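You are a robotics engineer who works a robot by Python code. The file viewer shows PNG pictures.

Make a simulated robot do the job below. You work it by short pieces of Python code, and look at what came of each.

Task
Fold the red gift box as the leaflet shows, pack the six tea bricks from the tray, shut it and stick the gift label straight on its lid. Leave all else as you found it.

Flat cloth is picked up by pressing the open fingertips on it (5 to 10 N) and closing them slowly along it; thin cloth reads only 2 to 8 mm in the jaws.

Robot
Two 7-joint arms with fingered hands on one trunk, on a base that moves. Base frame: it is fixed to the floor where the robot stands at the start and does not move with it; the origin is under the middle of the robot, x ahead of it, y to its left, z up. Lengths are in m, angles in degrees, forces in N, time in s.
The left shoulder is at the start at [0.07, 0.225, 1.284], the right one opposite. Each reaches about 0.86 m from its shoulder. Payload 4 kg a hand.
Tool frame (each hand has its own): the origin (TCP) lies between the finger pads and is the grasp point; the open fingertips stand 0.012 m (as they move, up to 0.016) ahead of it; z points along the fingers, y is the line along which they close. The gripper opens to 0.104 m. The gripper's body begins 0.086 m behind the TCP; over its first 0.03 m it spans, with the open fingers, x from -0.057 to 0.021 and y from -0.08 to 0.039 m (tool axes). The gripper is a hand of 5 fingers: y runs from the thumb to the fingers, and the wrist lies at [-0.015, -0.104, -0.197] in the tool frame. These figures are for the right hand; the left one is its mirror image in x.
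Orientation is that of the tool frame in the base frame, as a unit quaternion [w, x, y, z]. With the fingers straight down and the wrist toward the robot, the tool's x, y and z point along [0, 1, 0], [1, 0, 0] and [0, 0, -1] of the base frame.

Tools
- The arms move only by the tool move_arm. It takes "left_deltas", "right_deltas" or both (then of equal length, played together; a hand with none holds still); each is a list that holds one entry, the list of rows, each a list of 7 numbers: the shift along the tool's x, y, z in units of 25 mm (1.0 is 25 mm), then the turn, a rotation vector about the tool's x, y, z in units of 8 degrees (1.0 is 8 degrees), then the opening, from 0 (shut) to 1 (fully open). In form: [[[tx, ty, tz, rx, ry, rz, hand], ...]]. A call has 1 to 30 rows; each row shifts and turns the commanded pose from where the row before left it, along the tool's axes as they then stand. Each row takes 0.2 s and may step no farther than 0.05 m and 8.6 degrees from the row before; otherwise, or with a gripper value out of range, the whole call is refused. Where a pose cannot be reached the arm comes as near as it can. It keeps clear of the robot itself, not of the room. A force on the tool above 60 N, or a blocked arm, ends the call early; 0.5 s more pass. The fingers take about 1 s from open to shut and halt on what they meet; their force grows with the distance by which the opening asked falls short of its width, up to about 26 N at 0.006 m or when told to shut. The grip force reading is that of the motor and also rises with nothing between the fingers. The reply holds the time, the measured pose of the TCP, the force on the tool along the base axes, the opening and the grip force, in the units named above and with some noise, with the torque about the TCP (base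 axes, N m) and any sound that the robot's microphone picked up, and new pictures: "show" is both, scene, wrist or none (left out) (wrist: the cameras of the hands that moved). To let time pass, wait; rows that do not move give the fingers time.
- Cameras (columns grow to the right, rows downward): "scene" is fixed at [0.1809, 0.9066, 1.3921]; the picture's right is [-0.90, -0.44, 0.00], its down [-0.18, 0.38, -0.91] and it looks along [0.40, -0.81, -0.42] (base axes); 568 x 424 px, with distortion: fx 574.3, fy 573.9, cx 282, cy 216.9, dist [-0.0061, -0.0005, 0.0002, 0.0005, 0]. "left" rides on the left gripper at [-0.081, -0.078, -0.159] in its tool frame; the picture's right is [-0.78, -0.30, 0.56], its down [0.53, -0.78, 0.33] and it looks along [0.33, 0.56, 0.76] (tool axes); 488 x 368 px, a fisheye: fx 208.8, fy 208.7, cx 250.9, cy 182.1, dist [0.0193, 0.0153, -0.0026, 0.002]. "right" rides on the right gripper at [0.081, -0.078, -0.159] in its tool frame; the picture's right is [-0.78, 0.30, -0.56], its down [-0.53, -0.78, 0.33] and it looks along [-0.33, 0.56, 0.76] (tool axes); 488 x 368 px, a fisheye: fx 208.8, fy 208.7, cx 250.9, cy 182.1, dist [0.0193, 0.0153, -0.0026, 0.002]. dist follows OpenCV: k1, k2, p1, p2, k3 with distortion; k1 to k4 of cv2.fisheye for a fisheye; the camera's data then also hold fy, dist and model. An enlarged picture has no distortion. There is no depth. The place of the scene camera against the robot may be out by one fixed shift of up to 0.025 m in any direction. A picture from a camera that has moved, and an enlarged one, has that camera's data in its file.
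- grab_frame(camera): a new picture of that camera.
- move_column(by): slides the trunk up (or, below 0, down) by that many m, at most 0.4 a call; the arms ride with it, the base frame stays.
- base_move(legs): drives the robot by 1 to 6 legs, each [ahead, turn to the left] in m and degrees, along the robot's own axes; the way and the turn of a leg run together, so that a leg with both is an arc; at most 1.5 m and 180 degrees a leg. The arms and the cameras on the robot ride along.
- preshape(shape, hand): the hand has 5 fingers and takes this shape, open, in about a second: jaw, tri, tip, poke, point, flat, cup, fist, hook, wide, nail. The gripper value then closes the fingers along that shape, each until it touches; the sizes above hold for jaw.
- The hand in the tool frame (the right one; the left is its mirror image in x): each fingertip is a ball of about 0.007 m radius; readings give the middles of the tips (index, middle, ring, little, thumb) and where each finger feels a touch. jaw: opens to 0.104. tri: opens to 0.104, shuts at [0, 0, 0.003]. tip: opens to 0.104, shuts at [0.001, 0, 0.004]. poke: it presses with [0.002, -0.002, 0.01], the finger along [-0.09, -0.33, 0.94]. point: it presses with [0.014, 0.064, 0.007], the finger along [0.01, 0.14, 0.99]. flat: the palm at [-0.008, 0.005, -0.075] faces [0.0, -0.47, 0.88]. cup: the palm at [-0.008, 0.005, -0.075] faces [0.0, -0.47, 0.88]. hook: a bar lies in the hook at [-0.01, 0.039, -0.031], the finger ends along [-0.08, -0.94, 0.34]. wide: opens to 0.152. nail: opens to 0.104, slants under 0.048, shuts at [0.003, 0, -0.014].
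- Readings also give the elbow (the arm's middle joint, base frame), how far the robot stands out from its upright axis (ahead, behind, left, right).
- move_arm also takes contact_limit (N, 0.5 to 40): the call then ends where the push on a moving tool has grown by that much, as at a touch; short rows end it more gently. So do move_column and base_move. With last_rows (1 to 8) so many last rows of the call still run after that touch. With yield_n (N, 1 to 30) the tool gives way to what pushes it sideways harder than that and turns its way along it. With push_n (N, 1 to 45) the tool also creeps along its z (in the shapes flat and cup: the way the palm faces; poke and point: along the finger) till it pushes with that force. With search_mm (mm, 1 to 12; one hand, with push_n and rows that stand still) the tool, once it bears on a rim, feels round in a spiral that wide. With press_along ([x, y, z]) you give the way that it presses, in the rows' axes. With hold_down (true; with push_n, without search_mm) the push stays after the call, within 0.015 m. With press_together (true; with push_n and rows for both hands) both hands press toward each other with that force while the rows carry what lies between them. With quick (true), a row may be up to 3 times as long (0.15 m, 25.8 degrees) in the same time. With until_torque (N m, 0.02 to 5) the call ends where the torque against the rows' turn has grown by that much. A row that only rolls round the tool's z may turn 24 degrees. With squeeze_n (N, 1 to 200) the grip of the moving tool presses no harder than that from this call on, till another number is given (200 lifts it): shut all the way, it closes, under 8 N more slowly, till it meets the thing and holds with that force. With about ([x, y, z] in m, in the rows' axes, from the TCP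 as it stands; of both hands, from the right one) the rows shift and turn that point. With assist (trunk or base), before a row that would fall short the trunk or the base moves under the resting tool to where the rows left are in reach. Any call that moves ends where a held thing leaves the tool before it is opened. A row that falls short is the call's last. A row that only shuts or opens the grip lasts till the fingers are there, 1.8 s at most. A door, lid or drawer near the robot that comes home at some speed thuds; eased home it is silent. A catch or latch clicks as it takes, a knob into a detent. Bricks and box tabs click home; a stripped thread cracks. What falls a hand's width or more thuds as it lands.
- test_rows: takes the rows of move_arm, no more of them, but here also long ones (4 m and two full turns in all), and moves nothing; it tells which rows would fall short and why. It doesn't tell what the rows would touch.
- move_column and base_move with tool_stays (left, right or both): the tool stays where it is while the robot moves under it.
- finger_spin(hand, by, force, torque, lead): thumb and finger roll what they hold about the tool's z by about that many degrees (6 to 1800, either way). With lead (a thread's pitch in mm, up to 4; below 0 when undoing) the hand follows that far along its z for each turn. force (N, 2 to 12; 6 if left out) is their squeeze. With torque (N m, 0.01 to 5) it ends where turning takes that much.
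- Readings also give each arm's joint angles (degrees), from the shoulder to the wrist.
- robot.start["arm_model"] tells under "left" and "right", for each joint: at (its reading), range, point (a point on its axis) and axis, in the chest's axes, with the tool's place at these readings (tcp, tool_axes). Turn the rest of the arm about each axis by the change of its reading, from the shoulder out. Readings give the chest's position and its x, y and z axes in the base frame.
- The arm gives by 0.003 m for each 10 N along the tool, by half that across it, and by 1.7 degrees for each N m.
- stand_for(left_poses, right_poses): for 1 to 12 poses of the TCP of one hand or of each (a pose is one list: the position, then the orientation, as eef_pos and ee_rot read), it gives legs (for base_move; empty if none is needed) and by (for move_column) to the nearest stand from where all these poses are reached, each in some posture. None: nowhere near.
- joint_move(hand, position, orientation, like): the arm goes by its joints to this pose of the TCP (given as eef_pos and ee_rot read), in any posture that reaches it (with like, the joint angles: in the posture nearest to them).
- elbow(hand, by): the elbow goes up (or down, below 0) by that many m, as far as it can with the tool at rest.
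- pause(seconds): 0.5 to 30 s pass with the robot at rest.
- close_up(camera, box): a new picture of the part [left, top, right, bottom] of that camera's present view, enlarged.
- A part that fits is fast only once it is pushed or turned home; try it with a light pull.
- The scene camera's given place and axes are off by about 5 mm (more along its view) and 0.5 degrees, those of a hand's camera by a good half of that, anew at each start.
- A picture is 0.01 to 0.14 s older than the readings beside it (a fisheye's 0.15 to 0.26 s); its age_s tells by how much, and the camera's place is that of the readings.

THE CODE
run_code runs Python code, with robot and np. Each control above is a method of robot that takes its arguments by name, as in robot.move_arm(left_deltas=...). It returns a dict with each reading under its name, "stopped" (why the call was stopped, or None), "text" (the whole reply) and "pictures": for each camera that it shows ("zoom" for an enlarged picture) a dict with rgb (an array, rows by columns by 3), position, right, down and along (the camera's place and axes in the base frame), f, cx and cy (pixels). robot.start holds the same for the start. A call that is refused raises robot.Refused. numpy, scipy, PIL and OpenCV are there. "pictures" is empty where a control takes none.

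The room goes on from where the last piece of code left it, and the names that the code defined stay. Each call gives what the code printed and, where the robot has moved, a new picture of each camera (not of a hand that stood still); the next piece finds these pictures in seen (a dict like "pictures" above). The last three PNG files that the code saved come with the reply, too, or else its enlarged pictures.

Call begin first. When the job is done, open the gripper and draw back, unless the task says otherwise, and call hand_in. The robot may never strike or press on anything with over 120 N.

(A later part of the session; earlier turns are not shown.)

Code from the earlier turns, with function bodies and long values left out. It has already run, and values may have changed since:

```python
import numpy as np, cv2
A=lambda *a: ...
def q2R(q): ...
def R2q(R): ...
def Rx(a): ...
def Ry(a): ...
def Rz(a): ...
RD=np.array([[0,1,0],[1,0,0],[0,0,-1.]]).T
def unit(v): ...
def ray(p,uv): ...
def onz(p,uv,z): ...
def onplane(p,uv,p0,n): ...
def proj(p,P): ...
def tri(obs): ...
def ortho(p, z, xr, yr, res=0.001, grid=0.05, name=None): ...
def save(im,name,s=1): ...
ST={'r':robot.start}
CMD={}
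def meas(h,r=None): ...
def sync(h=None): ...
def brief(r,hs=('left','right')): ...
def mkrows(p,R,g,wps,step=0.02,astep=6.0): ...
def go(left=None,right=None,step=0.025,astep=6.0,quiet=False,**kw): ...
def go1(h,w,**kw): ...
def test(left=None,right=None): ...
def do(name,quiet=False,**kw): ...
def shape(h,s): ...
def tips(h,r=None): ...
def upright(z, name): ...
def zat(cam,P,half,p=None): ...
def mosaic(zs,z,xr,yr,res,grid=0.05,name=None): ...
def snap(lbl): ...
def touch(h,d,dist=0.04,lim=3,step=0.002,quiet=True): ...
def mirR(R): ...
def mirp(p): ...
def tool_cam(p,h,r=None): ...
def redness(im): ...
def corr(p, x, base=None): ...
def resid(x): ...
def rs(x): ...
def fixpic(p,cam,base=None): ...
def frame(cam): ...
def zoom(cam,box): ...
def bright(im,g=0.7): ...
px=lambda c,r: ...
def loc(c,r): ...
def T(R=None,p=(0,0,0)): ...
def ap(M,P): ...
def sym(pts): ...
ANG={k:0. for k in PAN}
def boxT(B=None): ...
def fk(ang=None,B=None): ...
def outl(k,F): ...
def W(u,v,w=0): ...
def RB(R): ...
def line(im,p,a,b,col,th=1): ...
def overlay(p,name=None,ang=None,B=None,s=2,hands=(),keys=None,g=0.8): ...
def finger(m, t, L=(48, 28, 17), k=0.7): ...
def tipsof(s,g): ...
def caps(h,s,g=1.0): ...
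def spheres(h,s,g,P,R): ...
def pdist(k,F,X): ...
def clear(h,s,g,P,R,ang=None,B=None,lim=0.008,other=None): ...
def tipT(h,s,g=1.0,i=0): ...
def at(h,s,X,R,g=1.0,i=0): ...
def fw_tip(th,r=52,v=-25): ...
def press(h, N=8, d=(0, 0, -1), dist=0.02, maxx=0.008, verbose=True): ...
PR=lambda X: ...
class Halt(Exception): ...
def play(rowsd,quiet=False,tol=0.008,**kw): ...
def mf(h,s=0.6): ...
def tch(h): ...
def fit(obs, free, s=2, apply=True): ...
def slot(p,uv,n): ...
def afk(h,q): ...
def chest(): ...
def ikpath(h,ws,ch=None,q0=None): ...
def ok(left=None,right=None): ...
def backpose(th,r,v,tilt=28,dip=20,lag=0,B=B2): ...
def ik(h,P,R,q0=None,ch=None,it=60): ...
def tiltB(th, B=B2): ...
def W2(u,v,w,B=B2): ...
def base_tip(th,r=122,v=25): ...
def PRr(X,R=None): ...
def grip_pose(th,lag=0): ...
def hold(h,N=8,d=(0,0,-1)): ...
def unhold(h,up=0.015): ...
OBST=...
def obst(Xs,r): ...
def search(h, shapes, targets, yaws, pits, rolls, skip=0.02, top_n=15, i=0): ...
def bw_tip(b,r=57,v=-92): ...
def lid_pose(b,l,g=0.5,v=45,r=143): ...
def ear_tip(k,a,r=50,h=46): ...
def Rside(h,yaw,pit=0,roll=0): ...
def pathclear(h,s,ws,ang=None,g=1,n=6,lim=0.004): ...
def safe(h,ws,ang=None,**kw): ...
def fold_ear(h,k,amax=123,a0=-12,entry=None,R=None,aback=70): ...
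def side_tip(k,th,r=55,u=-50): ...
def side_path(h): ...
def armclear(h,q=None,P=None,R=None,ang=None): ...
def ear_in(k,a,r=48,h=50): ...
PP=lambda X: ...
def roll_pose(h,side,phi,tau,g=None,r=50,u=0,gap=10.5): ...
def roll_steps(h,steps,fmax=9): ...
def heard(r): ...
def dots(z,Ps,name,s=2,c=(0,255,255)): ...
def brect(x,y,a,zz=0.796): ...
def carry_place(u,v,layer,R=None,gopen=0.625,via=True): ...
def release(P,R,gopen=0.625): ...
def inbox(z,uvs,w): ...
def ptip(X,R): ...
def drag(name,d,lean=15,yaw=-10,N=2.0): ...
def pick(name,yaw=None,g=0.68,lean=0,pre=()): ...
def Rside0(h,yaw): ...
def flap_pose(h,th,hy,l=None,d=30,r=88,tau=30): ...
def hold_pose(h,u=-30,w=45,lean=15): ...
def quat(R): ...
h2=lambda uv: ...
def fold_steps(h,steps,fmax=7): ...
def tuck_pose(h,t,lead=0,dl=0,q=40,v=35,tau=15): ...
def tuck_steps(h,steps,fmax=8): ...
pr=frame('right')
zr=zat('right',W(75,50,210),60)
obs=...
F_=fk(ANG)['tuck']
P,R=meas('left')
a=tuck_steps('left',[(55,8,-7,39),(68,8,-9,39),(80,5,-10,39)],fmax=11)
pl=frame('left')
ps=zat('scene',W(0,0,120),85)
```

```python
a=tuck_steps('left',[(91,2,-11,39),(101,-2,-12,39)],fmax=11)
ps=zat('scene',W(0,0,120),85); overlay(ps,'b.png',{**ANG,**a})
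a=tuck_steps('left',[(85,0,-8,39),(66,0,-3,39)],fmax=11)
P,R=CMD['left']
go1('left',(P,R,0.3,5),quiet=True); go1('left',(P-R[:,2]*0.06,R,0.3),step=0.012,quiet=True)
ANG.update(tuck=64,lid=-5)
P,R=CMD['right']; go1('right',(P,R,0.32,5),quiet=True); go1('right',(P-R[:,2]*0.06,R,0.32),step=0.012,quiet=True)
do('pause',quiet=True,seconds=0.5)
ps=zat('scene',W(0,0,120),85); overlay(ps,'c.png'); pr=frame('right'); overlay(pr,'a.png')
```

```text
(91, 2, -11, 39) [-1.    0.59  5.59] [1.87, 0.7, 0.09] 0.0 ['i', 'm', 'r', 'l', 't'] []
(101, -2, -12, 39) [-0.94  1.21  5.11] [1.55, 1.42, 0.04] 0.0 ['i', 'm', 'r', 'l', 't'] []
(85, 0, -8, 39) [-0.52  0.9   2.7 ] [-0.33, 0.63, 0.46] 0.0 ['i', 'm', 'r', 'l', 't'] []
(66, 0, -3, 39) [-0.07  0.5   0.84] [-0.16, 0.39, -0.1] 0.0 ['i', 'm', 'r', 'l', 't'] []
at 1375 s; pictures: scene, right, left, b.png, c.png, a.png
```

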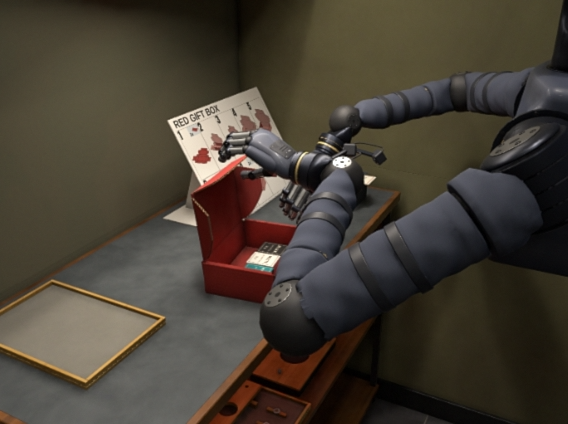

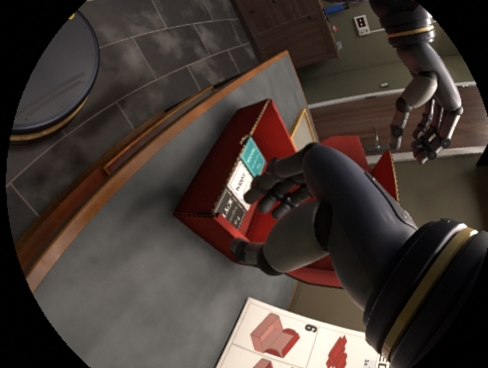

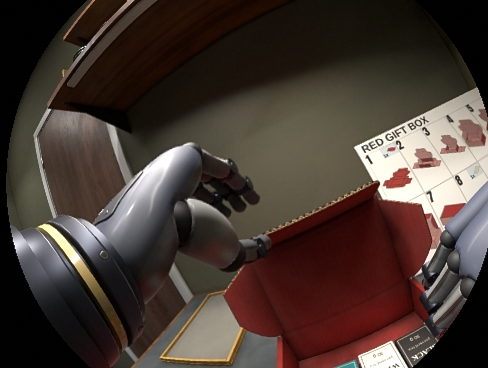

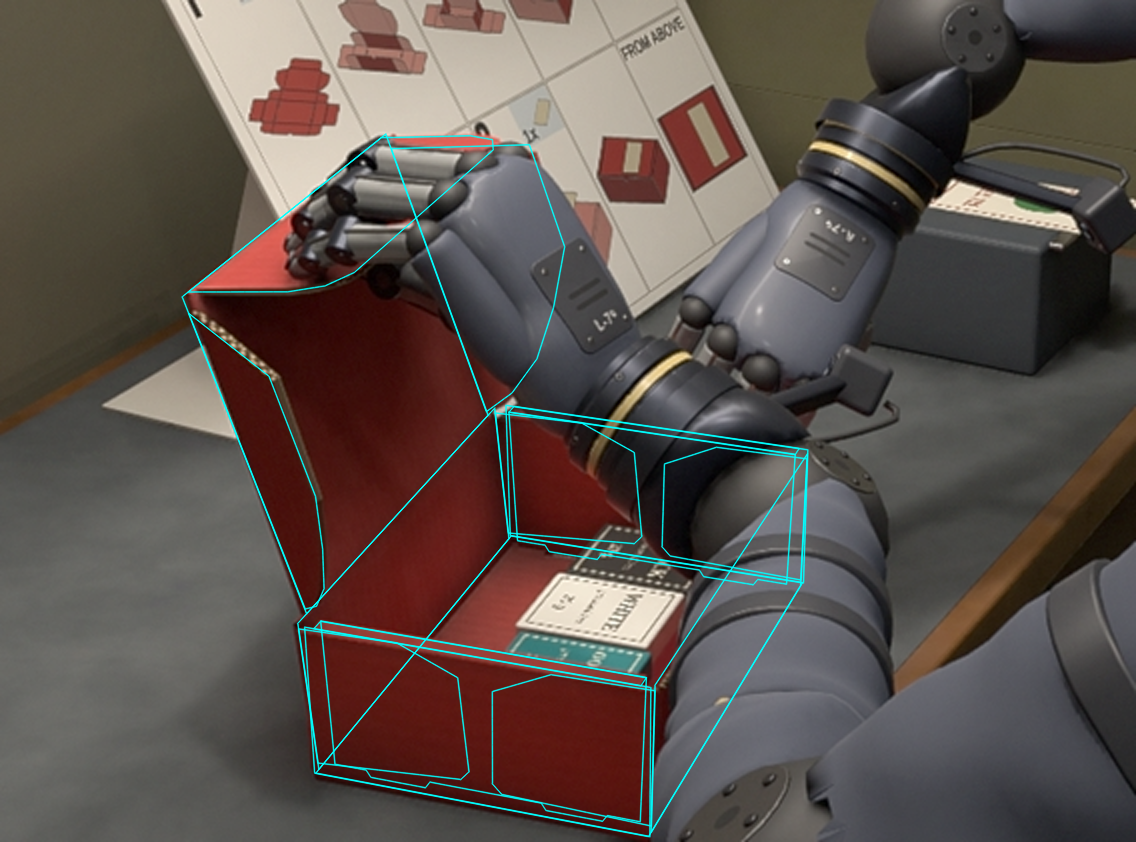

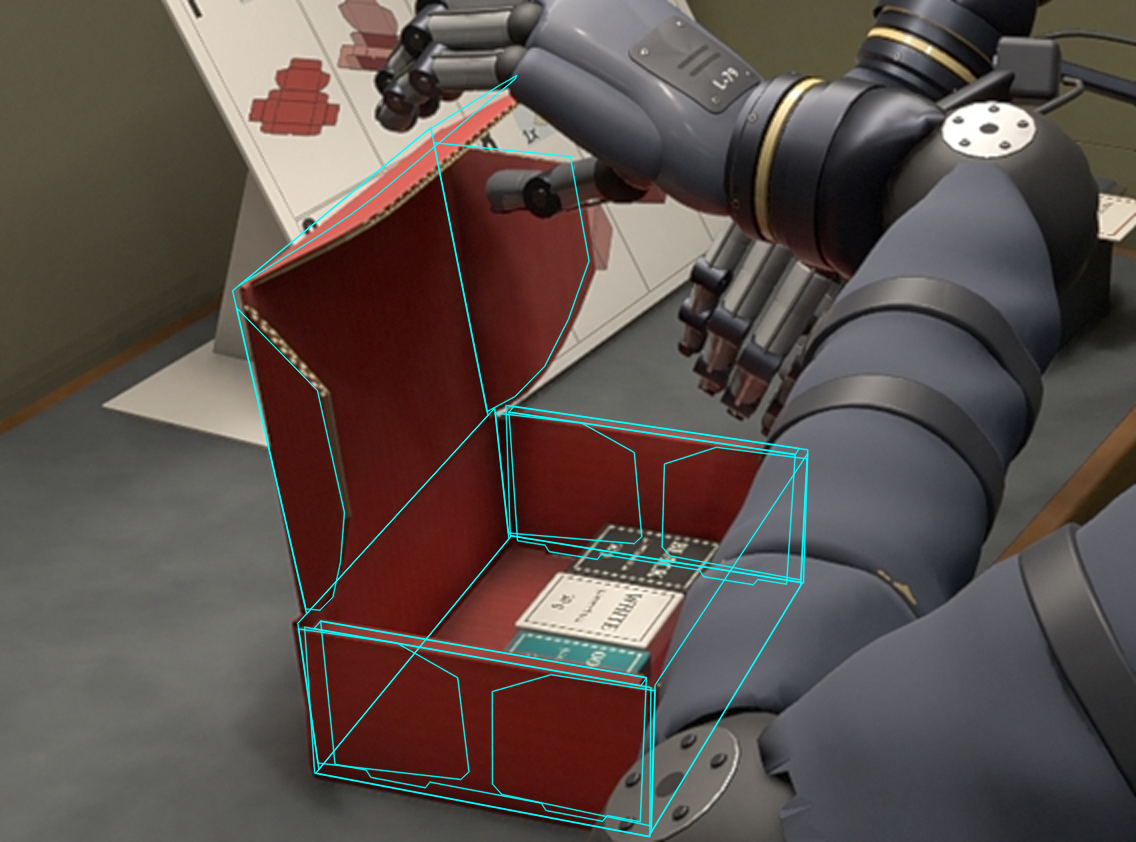

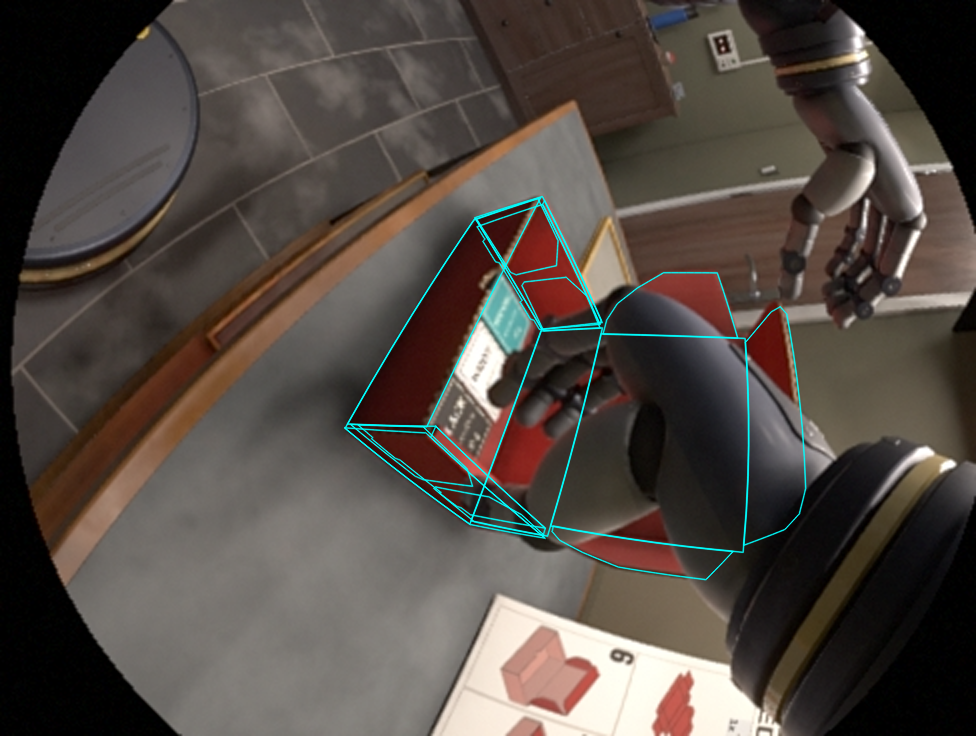

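```python
from scipy.optimize import brentq
ANG.update(tuck=67,lid=-3.5,fL=53.5,fR=57)
def close_pose(h,th,l,B=None,g=0.42,d=35,r=105,back=0,tau=0,lag=0):
    s=1 if h=='left' else -1; f='fL' if h=='left' else 'fR'
    a={f:th,'lid':l,'B':ANG['B'] if B is None else B}; F_=fk({**ANG,**a}); la=a['B']+l-90
    X=ap(F_[f],A(d,-s*r,-8)/1000); Li=np.linalg.inv(F_['lid'])
    def mk(psi):
        R0=Ry(-(la-lag))@Rz(psi)@Rx(-tau)@RD; R=RB(R0 if h=='left' else mirR(R0))
        P=at(h,'jaw',X,R,g,i=4); I=X-(at(h,'jaw',X,R,g,i=0)-P)
        return P,R,ap(Li,I)*1000
    psi=brentq(lambda p:mk(p)[2][2]+8+back,-85,-12)
    P,R,I=mk(psi); return (P,R,g),a,psi,I
SEQ=[(45,-3.5,85.4,4),(60,-3.5,85.4,2),(75,-3.5,85.4,1),(91,-3.5,85.4,0),(91,8,88,0),(91,20,90,0),(91,35,90.5,0),(91,48,90.5,0),(91,57,90.5,0)]
for h in ('left','right'):
    ws=[]
    for th,l,B,bk in SEQ:
        w_,a,psi,I=close_pose(h,th,l,B,back=bk); ws.append(w_)
        print(h,th,l,round(psi),I.round(),clear(h,'jaw',w_[2],w_[0],w_[1],{**ANG,**a},lim=0.012),armclear(h,P=w_[0],R=w_[1],ang={**ANG,**a})[:4])
    print(ok(**{h:[(ws[0][0]+A(0,0,0.07),ws[0][1],0.42)]+ws}))
```

```text
left 45 -3.5 -51 [104.  79. -12.] {'lid': ('i2', 4), 'fL': ('t1', -2)} ('tuck', 137, 'table', 301)
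left 60 -3.5 -45 [104.  77. -10.] {'lid': ('i2', 2), 'fL': ('t1', -2)} ('tuck', 132, 'table', 297)
left 75 -3.5 -39 [104.  74.  -9.] {'lid': ('i2', 1), 'fL': ('t1', -1), 'tuck': ('t0', 10)} ('tuck', 127, 'table', 291)
left 91 -3.5 -35 [104.  67.  -8.] {'lid': ('i2', 0), 'fL': ('t1', -1), 'tuck': ('t0', 1)} ('tuck', 122, 'table', 287)
left 91 8 -35 [104.  67.  -8.] {'lid': ('i2', 0), 'fL': ('t1', -1), 'tuck': ('t0', 1)} ('tuck', 122, 'table', 273)
left 91 20 -35 [104.  67.  -8.] {'lid': ('i2', 0), 'fL': ('t1', -1), 'tuck': ('t0', 1)} ('tuck', 122, 'table', 253)
left 91 35 -35 [104.  67.  -8.] {'lid': ('i2', 0), 'fL': ('t1', -1), 'tuck': ('t0', 1)} ('tuck', 122, 'table', 224)
left 91 48 -35 [104.  67.  -8.] {'lid': ('i2', 0), 'fL': ('t1', -1), 'tuck': ('t0', 1)} ('tuck', 122, 'table', 186)
left 91 57 -35 [104.  67.  -8.] {'lid': ('i2', 0), 'fL': ('t1', -1), 'tuck': ('t0', 1)} ('tuck', 122, 'table', 156)
True
right 45 -3.5 -51 [104. -79. -12.] {'lid': ('i2', 4), 'fR': ('t1', -2)} ('tuck', 137, 'table', 307)
right 60 -3.5 -45 [104. -77. -10.] {'lid': ('i2', 2), 'fR': ('t1', -2)} ('tuck', 132, 'table', 310)
right 75 -3.5 -39 [104. -74.  -9.] {'lid': ('i2', 1), 'fR': ('t1', -1), 'tuck': ('t0', 10)} ('tuck', 127, 'table', 313)
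right 91 -3.5 -35 [104. -67.  -8.] {'lid': ('i2', 0), 'fR': ('t1', -1), 'tuck': ('t0', 1)} ('tuck', 122, 'table', 315)
right 91 8 -35 [104. -67.  -8.] {'lid': ('i2', 0), 'fR': ('t1', -1), 'tuck': ('t0', 1)} ('tuck', 122, 'table', 305)
right 91 20 -35 [104. -67.  -8.] {'lid': ('i2', 0), 'fR': ('t1', -1), 'tuck': ('t0', 1)} ('tuck', 122, 'table', 274)
right 91 35 -35 [104. -67.  -8.] {'lid': ('i2', 0), 'fR': ('t1', -1), 'tuck': ('t0', 1)} ('tuck', 122, 'table', 221)
right 91 48 -35 [104. -67.  -8.] {'lid': ('i2', 0), 'fR': ('t1', -1), 'tuck': ('t0', 1)} ('tuck', 122, 'table', 171)
right 91 57 -35 [104. -67.  -8.] {'lid': ('i2', 0), 'fR': ('t1', -1), 'tuck': ('t0', 1)} ('tuck', 122, 'table', 134)
True
at 1375 s; pictures: scene
```

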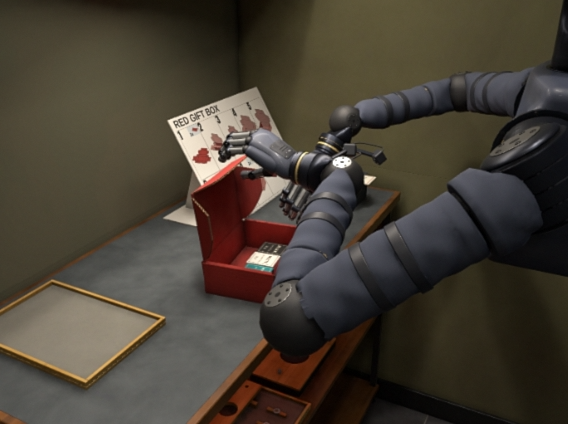

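```python
KW=dict(tau=16,d=36,r=102)
WS={}
for h in ('left','right'):
    ws=[]
    for th,l,B,bk in SEQ:
        w_,a,psi,I=close_pose(h,th,l,B,back=bk,**KW); ws.append(w_)
        if h=='left' or l>50: print(h,th,l,round(psi),I.round(),clear(h,'jaw',w_[2],w_[0],w_[1],{**ANG,**a},lim=0.025),armclear(h,P=w_[0],R=w_[1],ang={**ANG,**a})[:6])
    WS[h]=ws
pre={h:[(W(-30,s*190,290),Rside(h,-30,-20,-10),0.6),(WS[h][0][0]+A(0,s*0.02,0.09),WS[h][0][1],0.6),(WS[h][0][0]+A(0,s*0.004,0.0),WS[h][0][1],0.55)] for h,s in (('left',1),('right',-1))}
pre['right']=[(CMD['right'][0]+A(-0.03,-0.06,0.05),CMD['right'][1],0.32)]+pre['right']
pre['left']=[(CMD['left'][0]+A(-0.03,0.02,0.03),CMD['left'][1],0.32)]+pre['left']
for h in pre: print(pathclear(h,'jaw',pre[h],None,0.32),ok(**{h:pre[h]+WS[h]}))
```

```text
left 45 -3.5 -50 [103.  80. -12.] {'lid': ('i2', 4), 'fL': ('t2', 0), 'tuck': ('i1', 21)} ('tuck', 151, 'table', 284, 'obst', 289)
left 60 -3.5 -43 [103.  78. -10.] {'lid': ('i2', 2), 'fL': ('t2', 0), 'tuck': ('i1', 20)} ('tuck', 145, 'table', 282, 'obst', 292)
left 75 -3.5 -37 [103.  75.  -9.] {'lid': ('i2', 1), 'fL': ('t2', 0), 'tuck': ('i1', 20)} ('tuck', 139, 'table', 278, 'obst', 296)
left 91 -3.5 -34 [103.  68.  -8.] {'lid': ('i2', 0), 'fL': ('t2', 0), 'tuck': ('t0', 12)} ('tuck', 132, 'table', 275, 'obst', 298)
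left 91 8 -34 [103.  68.  -8.] {'lid': ('i2', 0), 'fL': ('t2', -1), 'tuck': ('t0', 12)} ('tuck', 132, 'table', 274, 'obst', 304)
left 91 20 -34 [103.  68.  -8.] {'lid': ('i2', 0), 'fL': ('t2', 0), 'tuck': ('t0', 12)} ('tuck', 132, 'table', 264, 'obst', 304)
left 91 35 -34 [103.  68.  -8.] {'lid': ('i2', 0), 'fL': ('t2', 0), 'tuck': ('t0', 12)} ('tuck', 132, 'table', 230, 'obst', 302)
left 91 48 -34 [103.  68.  -8.] {'lid': ('i2', 0), 'fL': ('t2', -1), 'tuck': ('t0', 12)} ('tuck', 132, 'table', 187, 'obst', 297)
left 91 57 -34 [103.  68.  -8.] {'eFL': ('t2', 19), 'SL': ('t2', 16), 'sL': ('t2', 15), 'IL': ('t2', 15), 'lid': ('i2', 0), 'fL': ('t2', 0), 'tuck': ('t0', 12)} ('tuck', 132, 'table', 157, 'obst', 292)
right 91 57 -34 [103. -68.  -8.] {'eFR': ('t2', 19), 'SR': ('t2', 16), 'sR': ('t2', 15), 'IR': ('t2', 15), 'lid': ('i2', 0), 'fR': ('t2', 0), 'tuck': ('t0', 12)} ('tuck', 132, 'table', 137, 'obst', 131)
  near (3, np.float64(0.5), {'lid': ('i2', 1), 'tuck': ('i2', 2)})
  near (3, np.float64(0.67), {'lid': ('i2', -2), 'fL': ('i2', -2), 'tuck': ('i2', 1)})
  near (3, np.float64(0.83), {'lid': ('i2', -1), 'fL': ('i2', 1)})
  near (3, np.float64(1.0), {'lid': ('i2', 1)})
False True
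  near (3, np.float64(0.5), {'lid': ('i2', 0), 'tuck': ('i2', 1)})
  near (3, np.float64(0.67), {'lid': ('i2', -5), 'fR': ('i2', -4), 'tuck': ('i2', -1)})
  near (3, np.float64(0.83), {'lid': ('i2', -2), 'fR': ('i2', 0)})
  near (3, np.float64(1.0), {'lid': ('i2', 0), 'fR': ('i2', 4)})
False True
at 1375 s; pictures: scene
```

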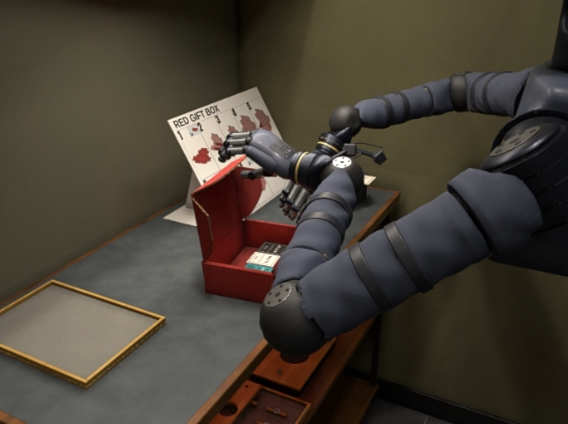

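```python
uh,vh=boxT()[:3,0],boxT()[:3,1]
for h,s in (('left',1),('right',-1)):
    P,R,g=WS[h][0]; o=uh*0.02+vh*s*0.015
    pre[h]=pre[h][:2]+[(P+o+uh*0.015+vh*s*0.02+A(0,0,0.085),R,0.5),(P+o,R,0.42)]
    print(pathclear(h,'jaw',pre[h],None,0.32),ok(**{h:pre[h]+WS[h]}))
safe('right',pre['right']); safe('left',pre['left'])
print(ok(left=WS['left'],right=WS['right']))
do('pause',quiet=True,seconds=0.5)
pl=frame('left'); pr=frame('right'); overlay(pl,'a.png'); overlay(pr,'b.png'); print(ST['r']['left_joint angles'],ST['r']['right_joint angles'])
```

```text
True True
  near (2, np.float64(1.0), {'obst': -1})
  near (3, np.float64(0.17), {'obst': -4})
  near (3, np.float64(0.33), {'obst': -5})
  near (3, np.float64(0.5), {'obst': -2})
  near (3, np.float64(0.67), {'obst': 0})
  near (3, np.float64(0.83), {'obst': 3})
right hand would fall short: row 3, 4 (row 3: the arm is stretched; short by 0.025 m and 5.0 degrees; another posture of the arm reaches the last pose; with assist the robot looks for a place from which the rows are in reach)
right fingertips at the last pose, as now bent (base frame): [[0.701, -0.098, 0.908], [0.711, -0.111, 0.914], [0.719, -0.123, 0.92], [0.721, -0.138, 0.935], [0.686, -0.132, 0.877]]
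False False
  near (2, np.float64(1.0), {'obst': -1})
  near (3, np.float64(0.17), {'obst': -4})
  near (3, np.float64(0.33), {'obst': -5})
  near (3, np.float64(0.5), {'obst': -2})
  near (3, np.float64(0.67), {'obst': 0})
  near (3, np.float64(0.83), {'obst': 3})
Traceback (most recent call last):
  File "code157", line 6, in <module>
    safe('right',pre['right']); safe('left',pre['left'])
    ~~~~^^^^^^^^^^^^^^^^^^^^^^
  File "code67", line 18, in safe
    assert pathclear(h,ST['r'][h+'_shape'],ws,ang,GR[h]),'path'; assert ok(**{h:ws}),'reach'
           ~~~~~~~~~^^^^^^^^^^^^^^^^^^^^^^^^^^^^^^^^^^^^
AssertionError: path
at 1375 s; pictures: scene
```

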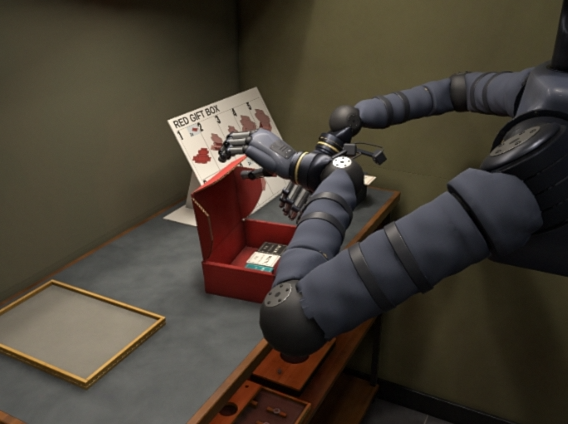

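```python
OBST[:]=[o for o in OBST if not o[2].startswith('leaflet')]+[((0.845+0.56*(z_-0.04-0.785),-0.6,0.7),(1.1,-0.15,z_),'leaflet') for z_ in np.arange(0.825,1.07,0.04)]
safe('right',pre['right'][:2]); safe('left',pre['left'][:2])
r=do('base_move',quiet=True,legs=[[0.04,0.0]],tool_stays='both'); sync(); print(r['chest position'],r['stopped'])
for h in pre: print(pathclear(h,'jaw',pre[h][2:],None,0.5),ok(**{h:pre[h][2:]+WS[h]}))
```

```text
[0.1681, 0.0001, 1.1704] None
True True
True True
at 1384 s; pictures: scene, right, left
```

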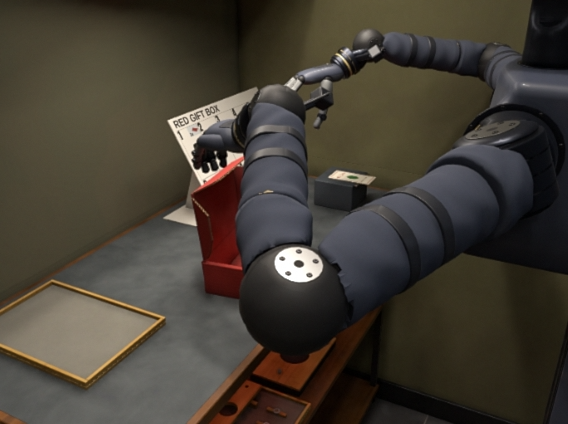

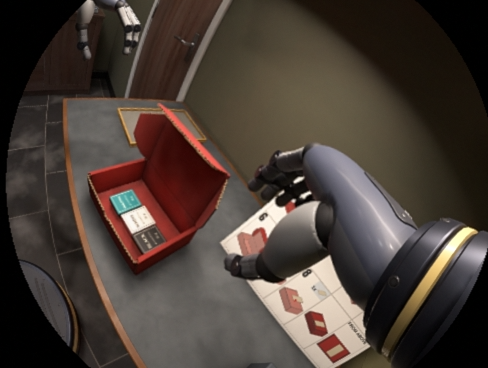

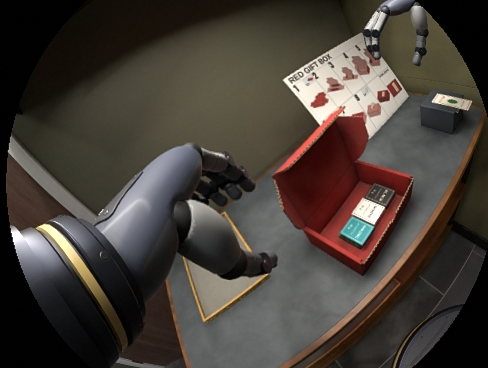

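```python
zl=zat('left',W(10,0,110),80); zr=zat('right',W(10,0,110),85)
overlay(zl,'a.png'); overlay(zr,'b.png')
```

```text
at 1384 s; pictures: a.png, b.png
```

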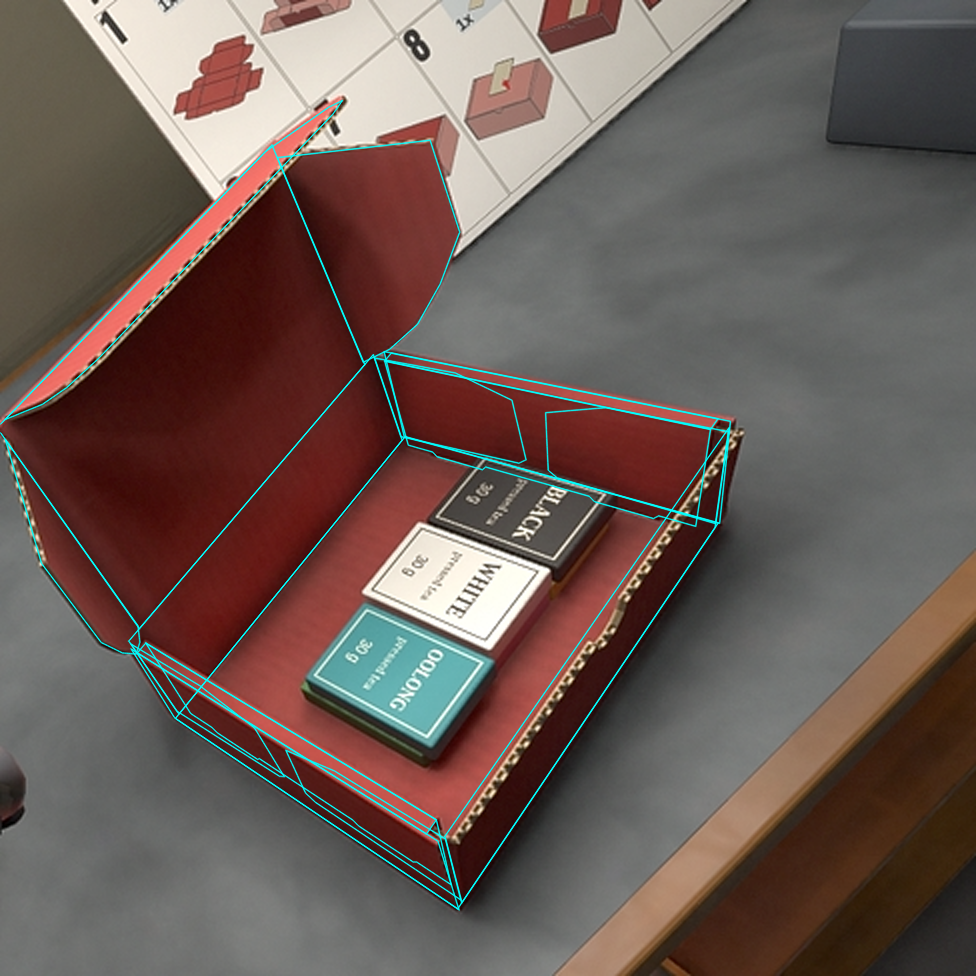

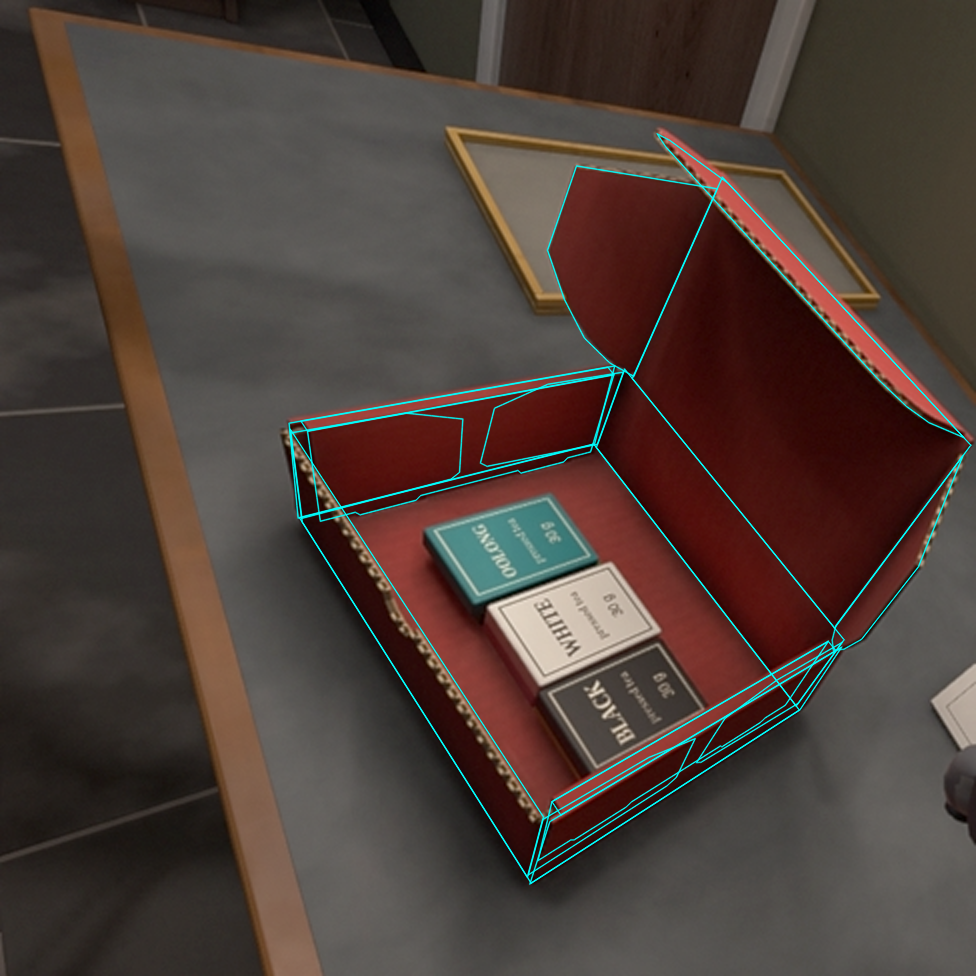

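```python
ANG['F']=85
safe('right',pre['right'][2:]); safe('left',pre['left'][2:])
print(ok(left=WS['left'],right=WS['right']))
def both(th,l,B,bk=0,fmax=7,**kw):
    k={**KW,**kw}
    wl,a,_,_=close_pose('left',th,l,B,back=bk,**k); wr,a2,_,_=close_pose('right',th,l,B,back=bk,**k); a={**a,**a2}
    assert ok(left=[wl],right=[wr])
    n=max(2,int(np.ceil(max(np.linalg.norm(wl[0]-CMD['left'][0]),np.linalg.norm(wr[0]-CMD['right'][0]))/0.004)))
    r=go(left=[wl+(n,)],right=[wr+(n,)],quiet=True); hs=heard(r)
    f=mf('left'); r=ST['r']; fr=A(*r['right_mean force'])
    print(th,l,f,fr,[k for k,t in zip('imrlt',tch('left') or []) if t],[k for k,t in zip('imrlt',tch('right') or []) if t],hs+heard(r))
    assert max(np.linalg.norm(f),np.linalg.norm(fr))<fmax
    return a
for s_ in SEQ[:3]+[(84,-3.5,85.4,0.5)]: a=both(*s_)
pl=frame('left'); pr=frame('right'); overlay(pl,'a.png',{**ANG,**a}); overlay(pr,'b.png',{**ANG,**a})
```

```text
True
45 -3.5 [-0.18 -0.31 -0.16] [-0.38 -0.01  0.1 ] [] [] []
60 -3.5 [ 0.2   0.25 -0.4 ] [ 0.34 -0.44 -0.19] ['t'] ['t'] []
75 -3.5 [-0.14  1.56 -0.16] [ 0.36 -1.69  0.13] ['t'] ['t'] []
84 -3.5 [-0.17  2.43 -0.88] [ 0.33 -1.41  0.04] ['t'] ['t'] []
at 1396 s; pictures: scene, right, left, a.png, b.png
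```

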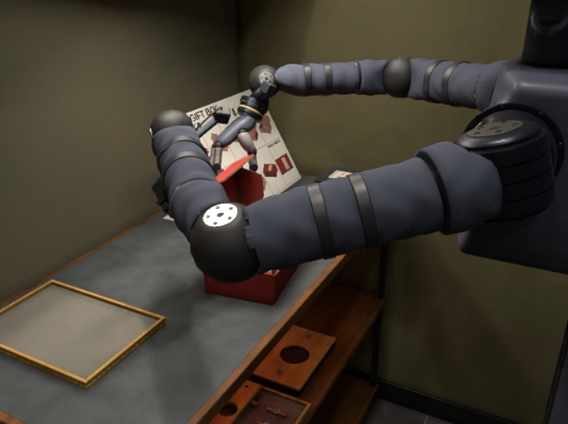

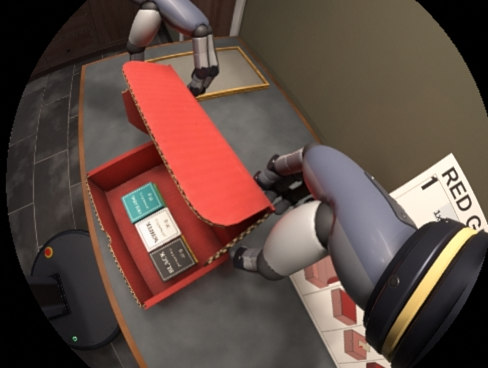

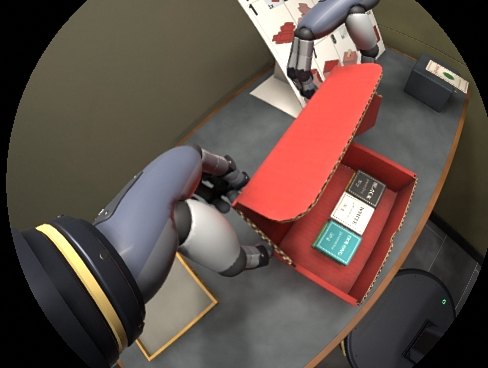

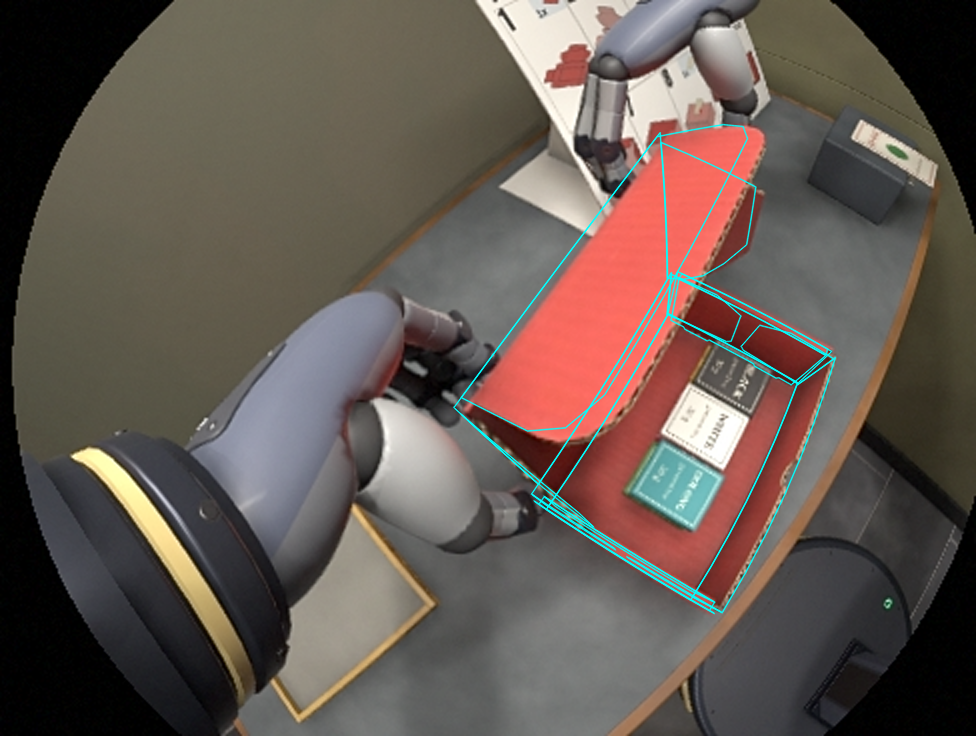

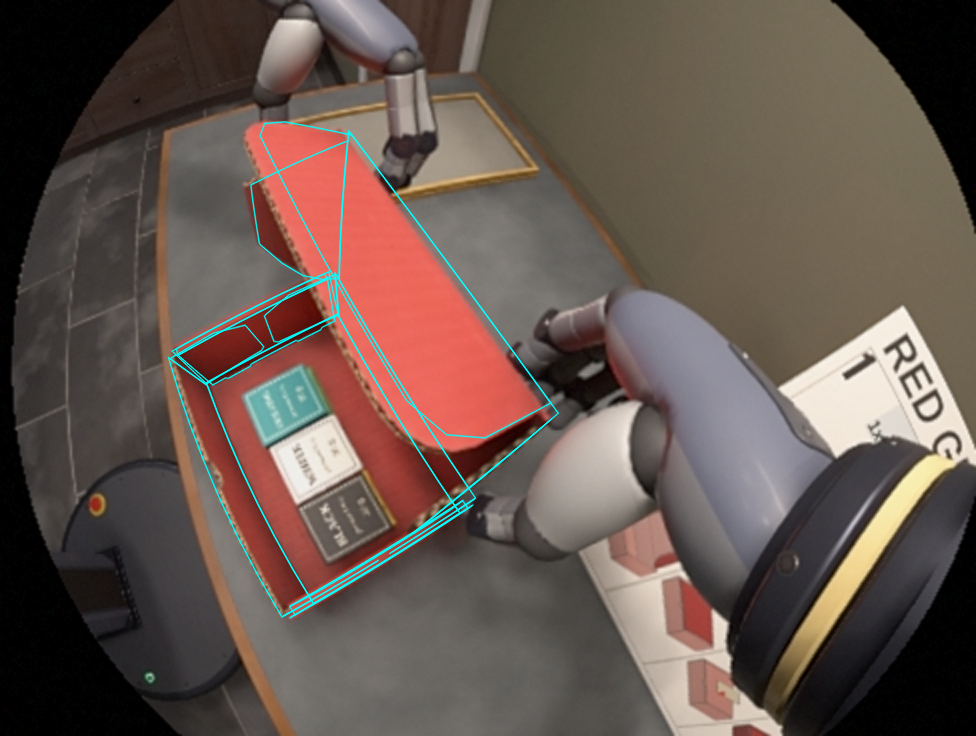

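```python
a=both(92,-3.5,85.4); a=both(92,6,88)
an={**ANG,**a}
zl=zat('left',W(40,97,130),50); zr=zat('right',W(40,-97,130),50)
overlay(zl,'a.png',an); overlay(zr,'b.png',an); print(ST['r']['left_fingertips'],ST['r']['right_fingertips'])
```

```text
92 -3.5 [-0.01  1.95 -0.75] [ 0.43 -2.58  0.35] ['t'] ['t'] []
92 6 [0.11 1.74 0.04] [ 1.01 -1.35  0.62] ['t'] ['t'] []
[[-0.0066, 0.0293, 0.0042], [0.0112, 0.0285, 0.0042], [0.0265, 0.0293, -0.0003], [0.0427, 0.0312, -0.0119], [0.0001, -0.0304, 0.0025]] [[0.0063, 0.0296, 0.004], [-0.0117, 0.029, 0.0038], [-0.0282, 0.0312, 0.0013], [-0.0433, 0.0322, -0.0117], [0.0003, -0.0298, 0.0027]]
at 1400 s; pictures: scene, right, left, a.png, b.png
```

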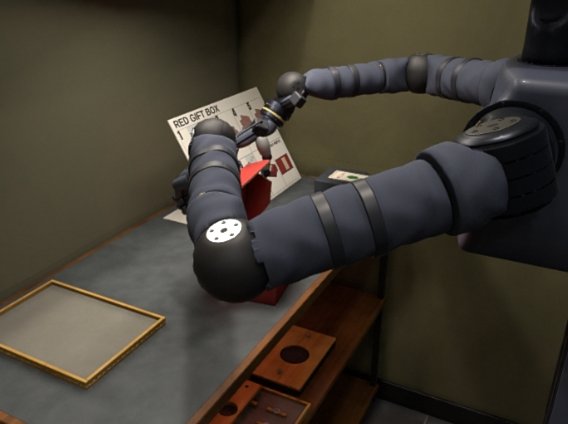

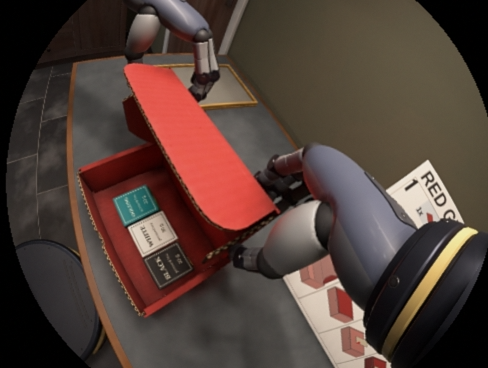

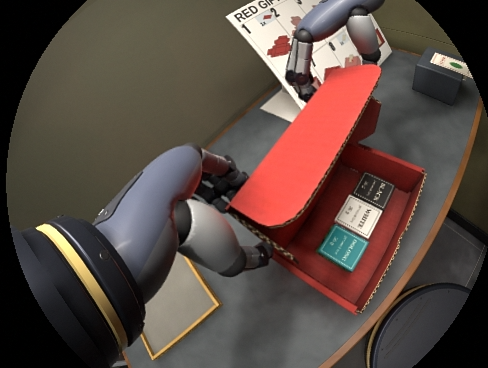

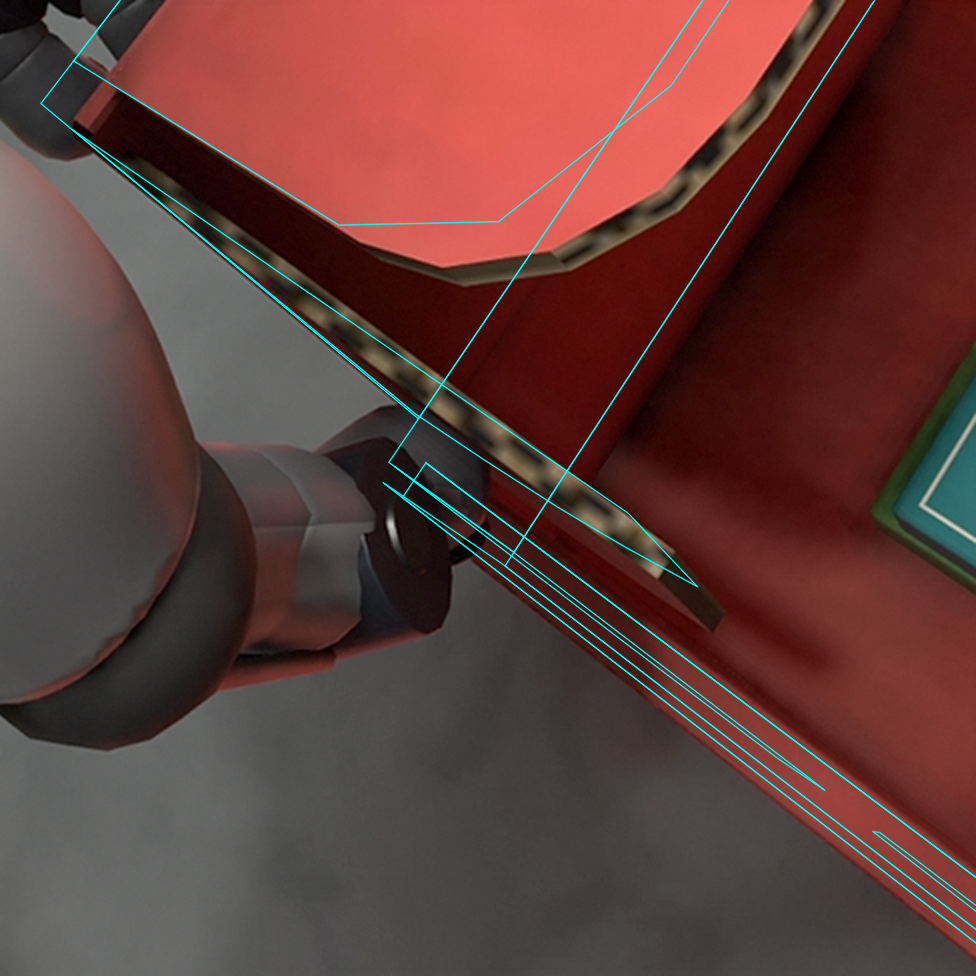

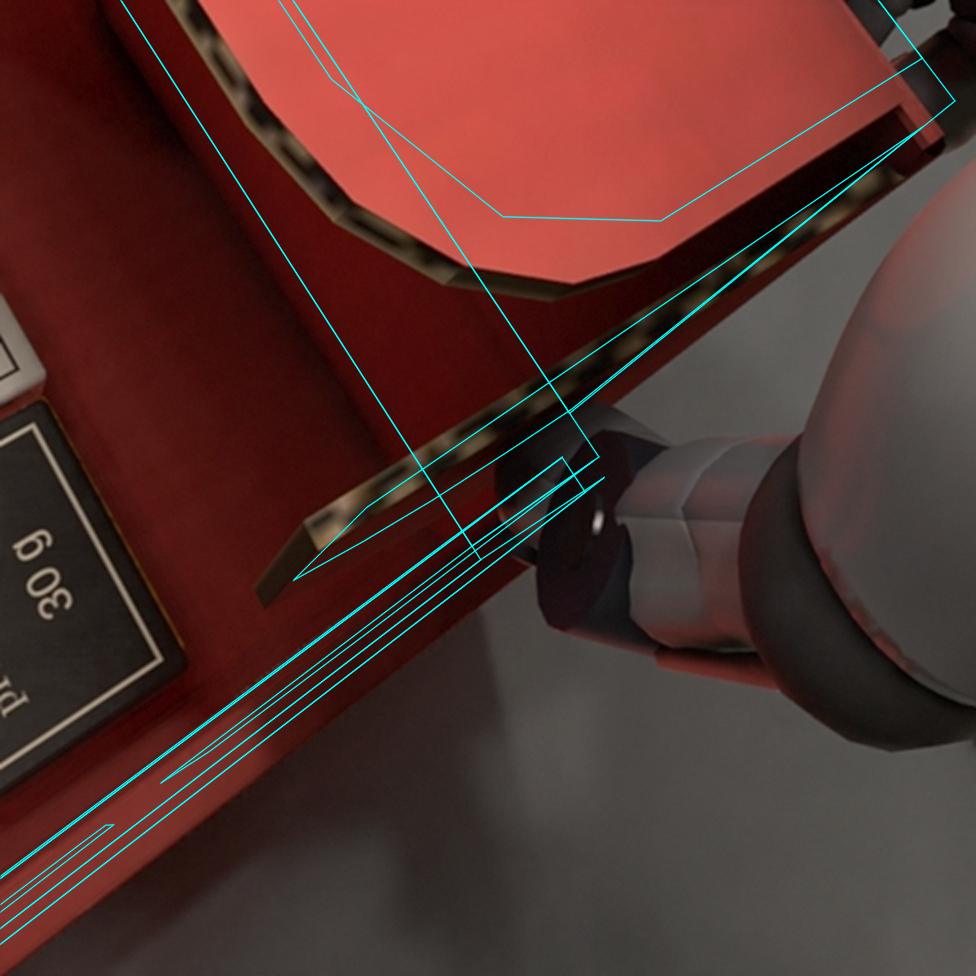

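```python
a=both(92,18,90); a=both(92,28,90.5); a=both(92,38,90.5)
an={**ANG,**a}
pl=frame('left'); pr=frame('right'); overlay(pl,'a.png',an); overlay(pr,'b.png',an)
```

```text
92 18 [0.21 1.51 0.74] [ 0.49 -1.56  0.34] ['i', 't'] ['i', 't'] []
92 28 [-0.09  1.38  0.65] [ 1.28 -0.78  1.56] ['t'] ['i', 't'] []
92 38 [0.47 1.61 1.04] [ 0.86 -1.17  1.77] ['i', 't'] ['i', 't'] []
at 1407 s; pictures: scene, right, left, a.png, b.png
```

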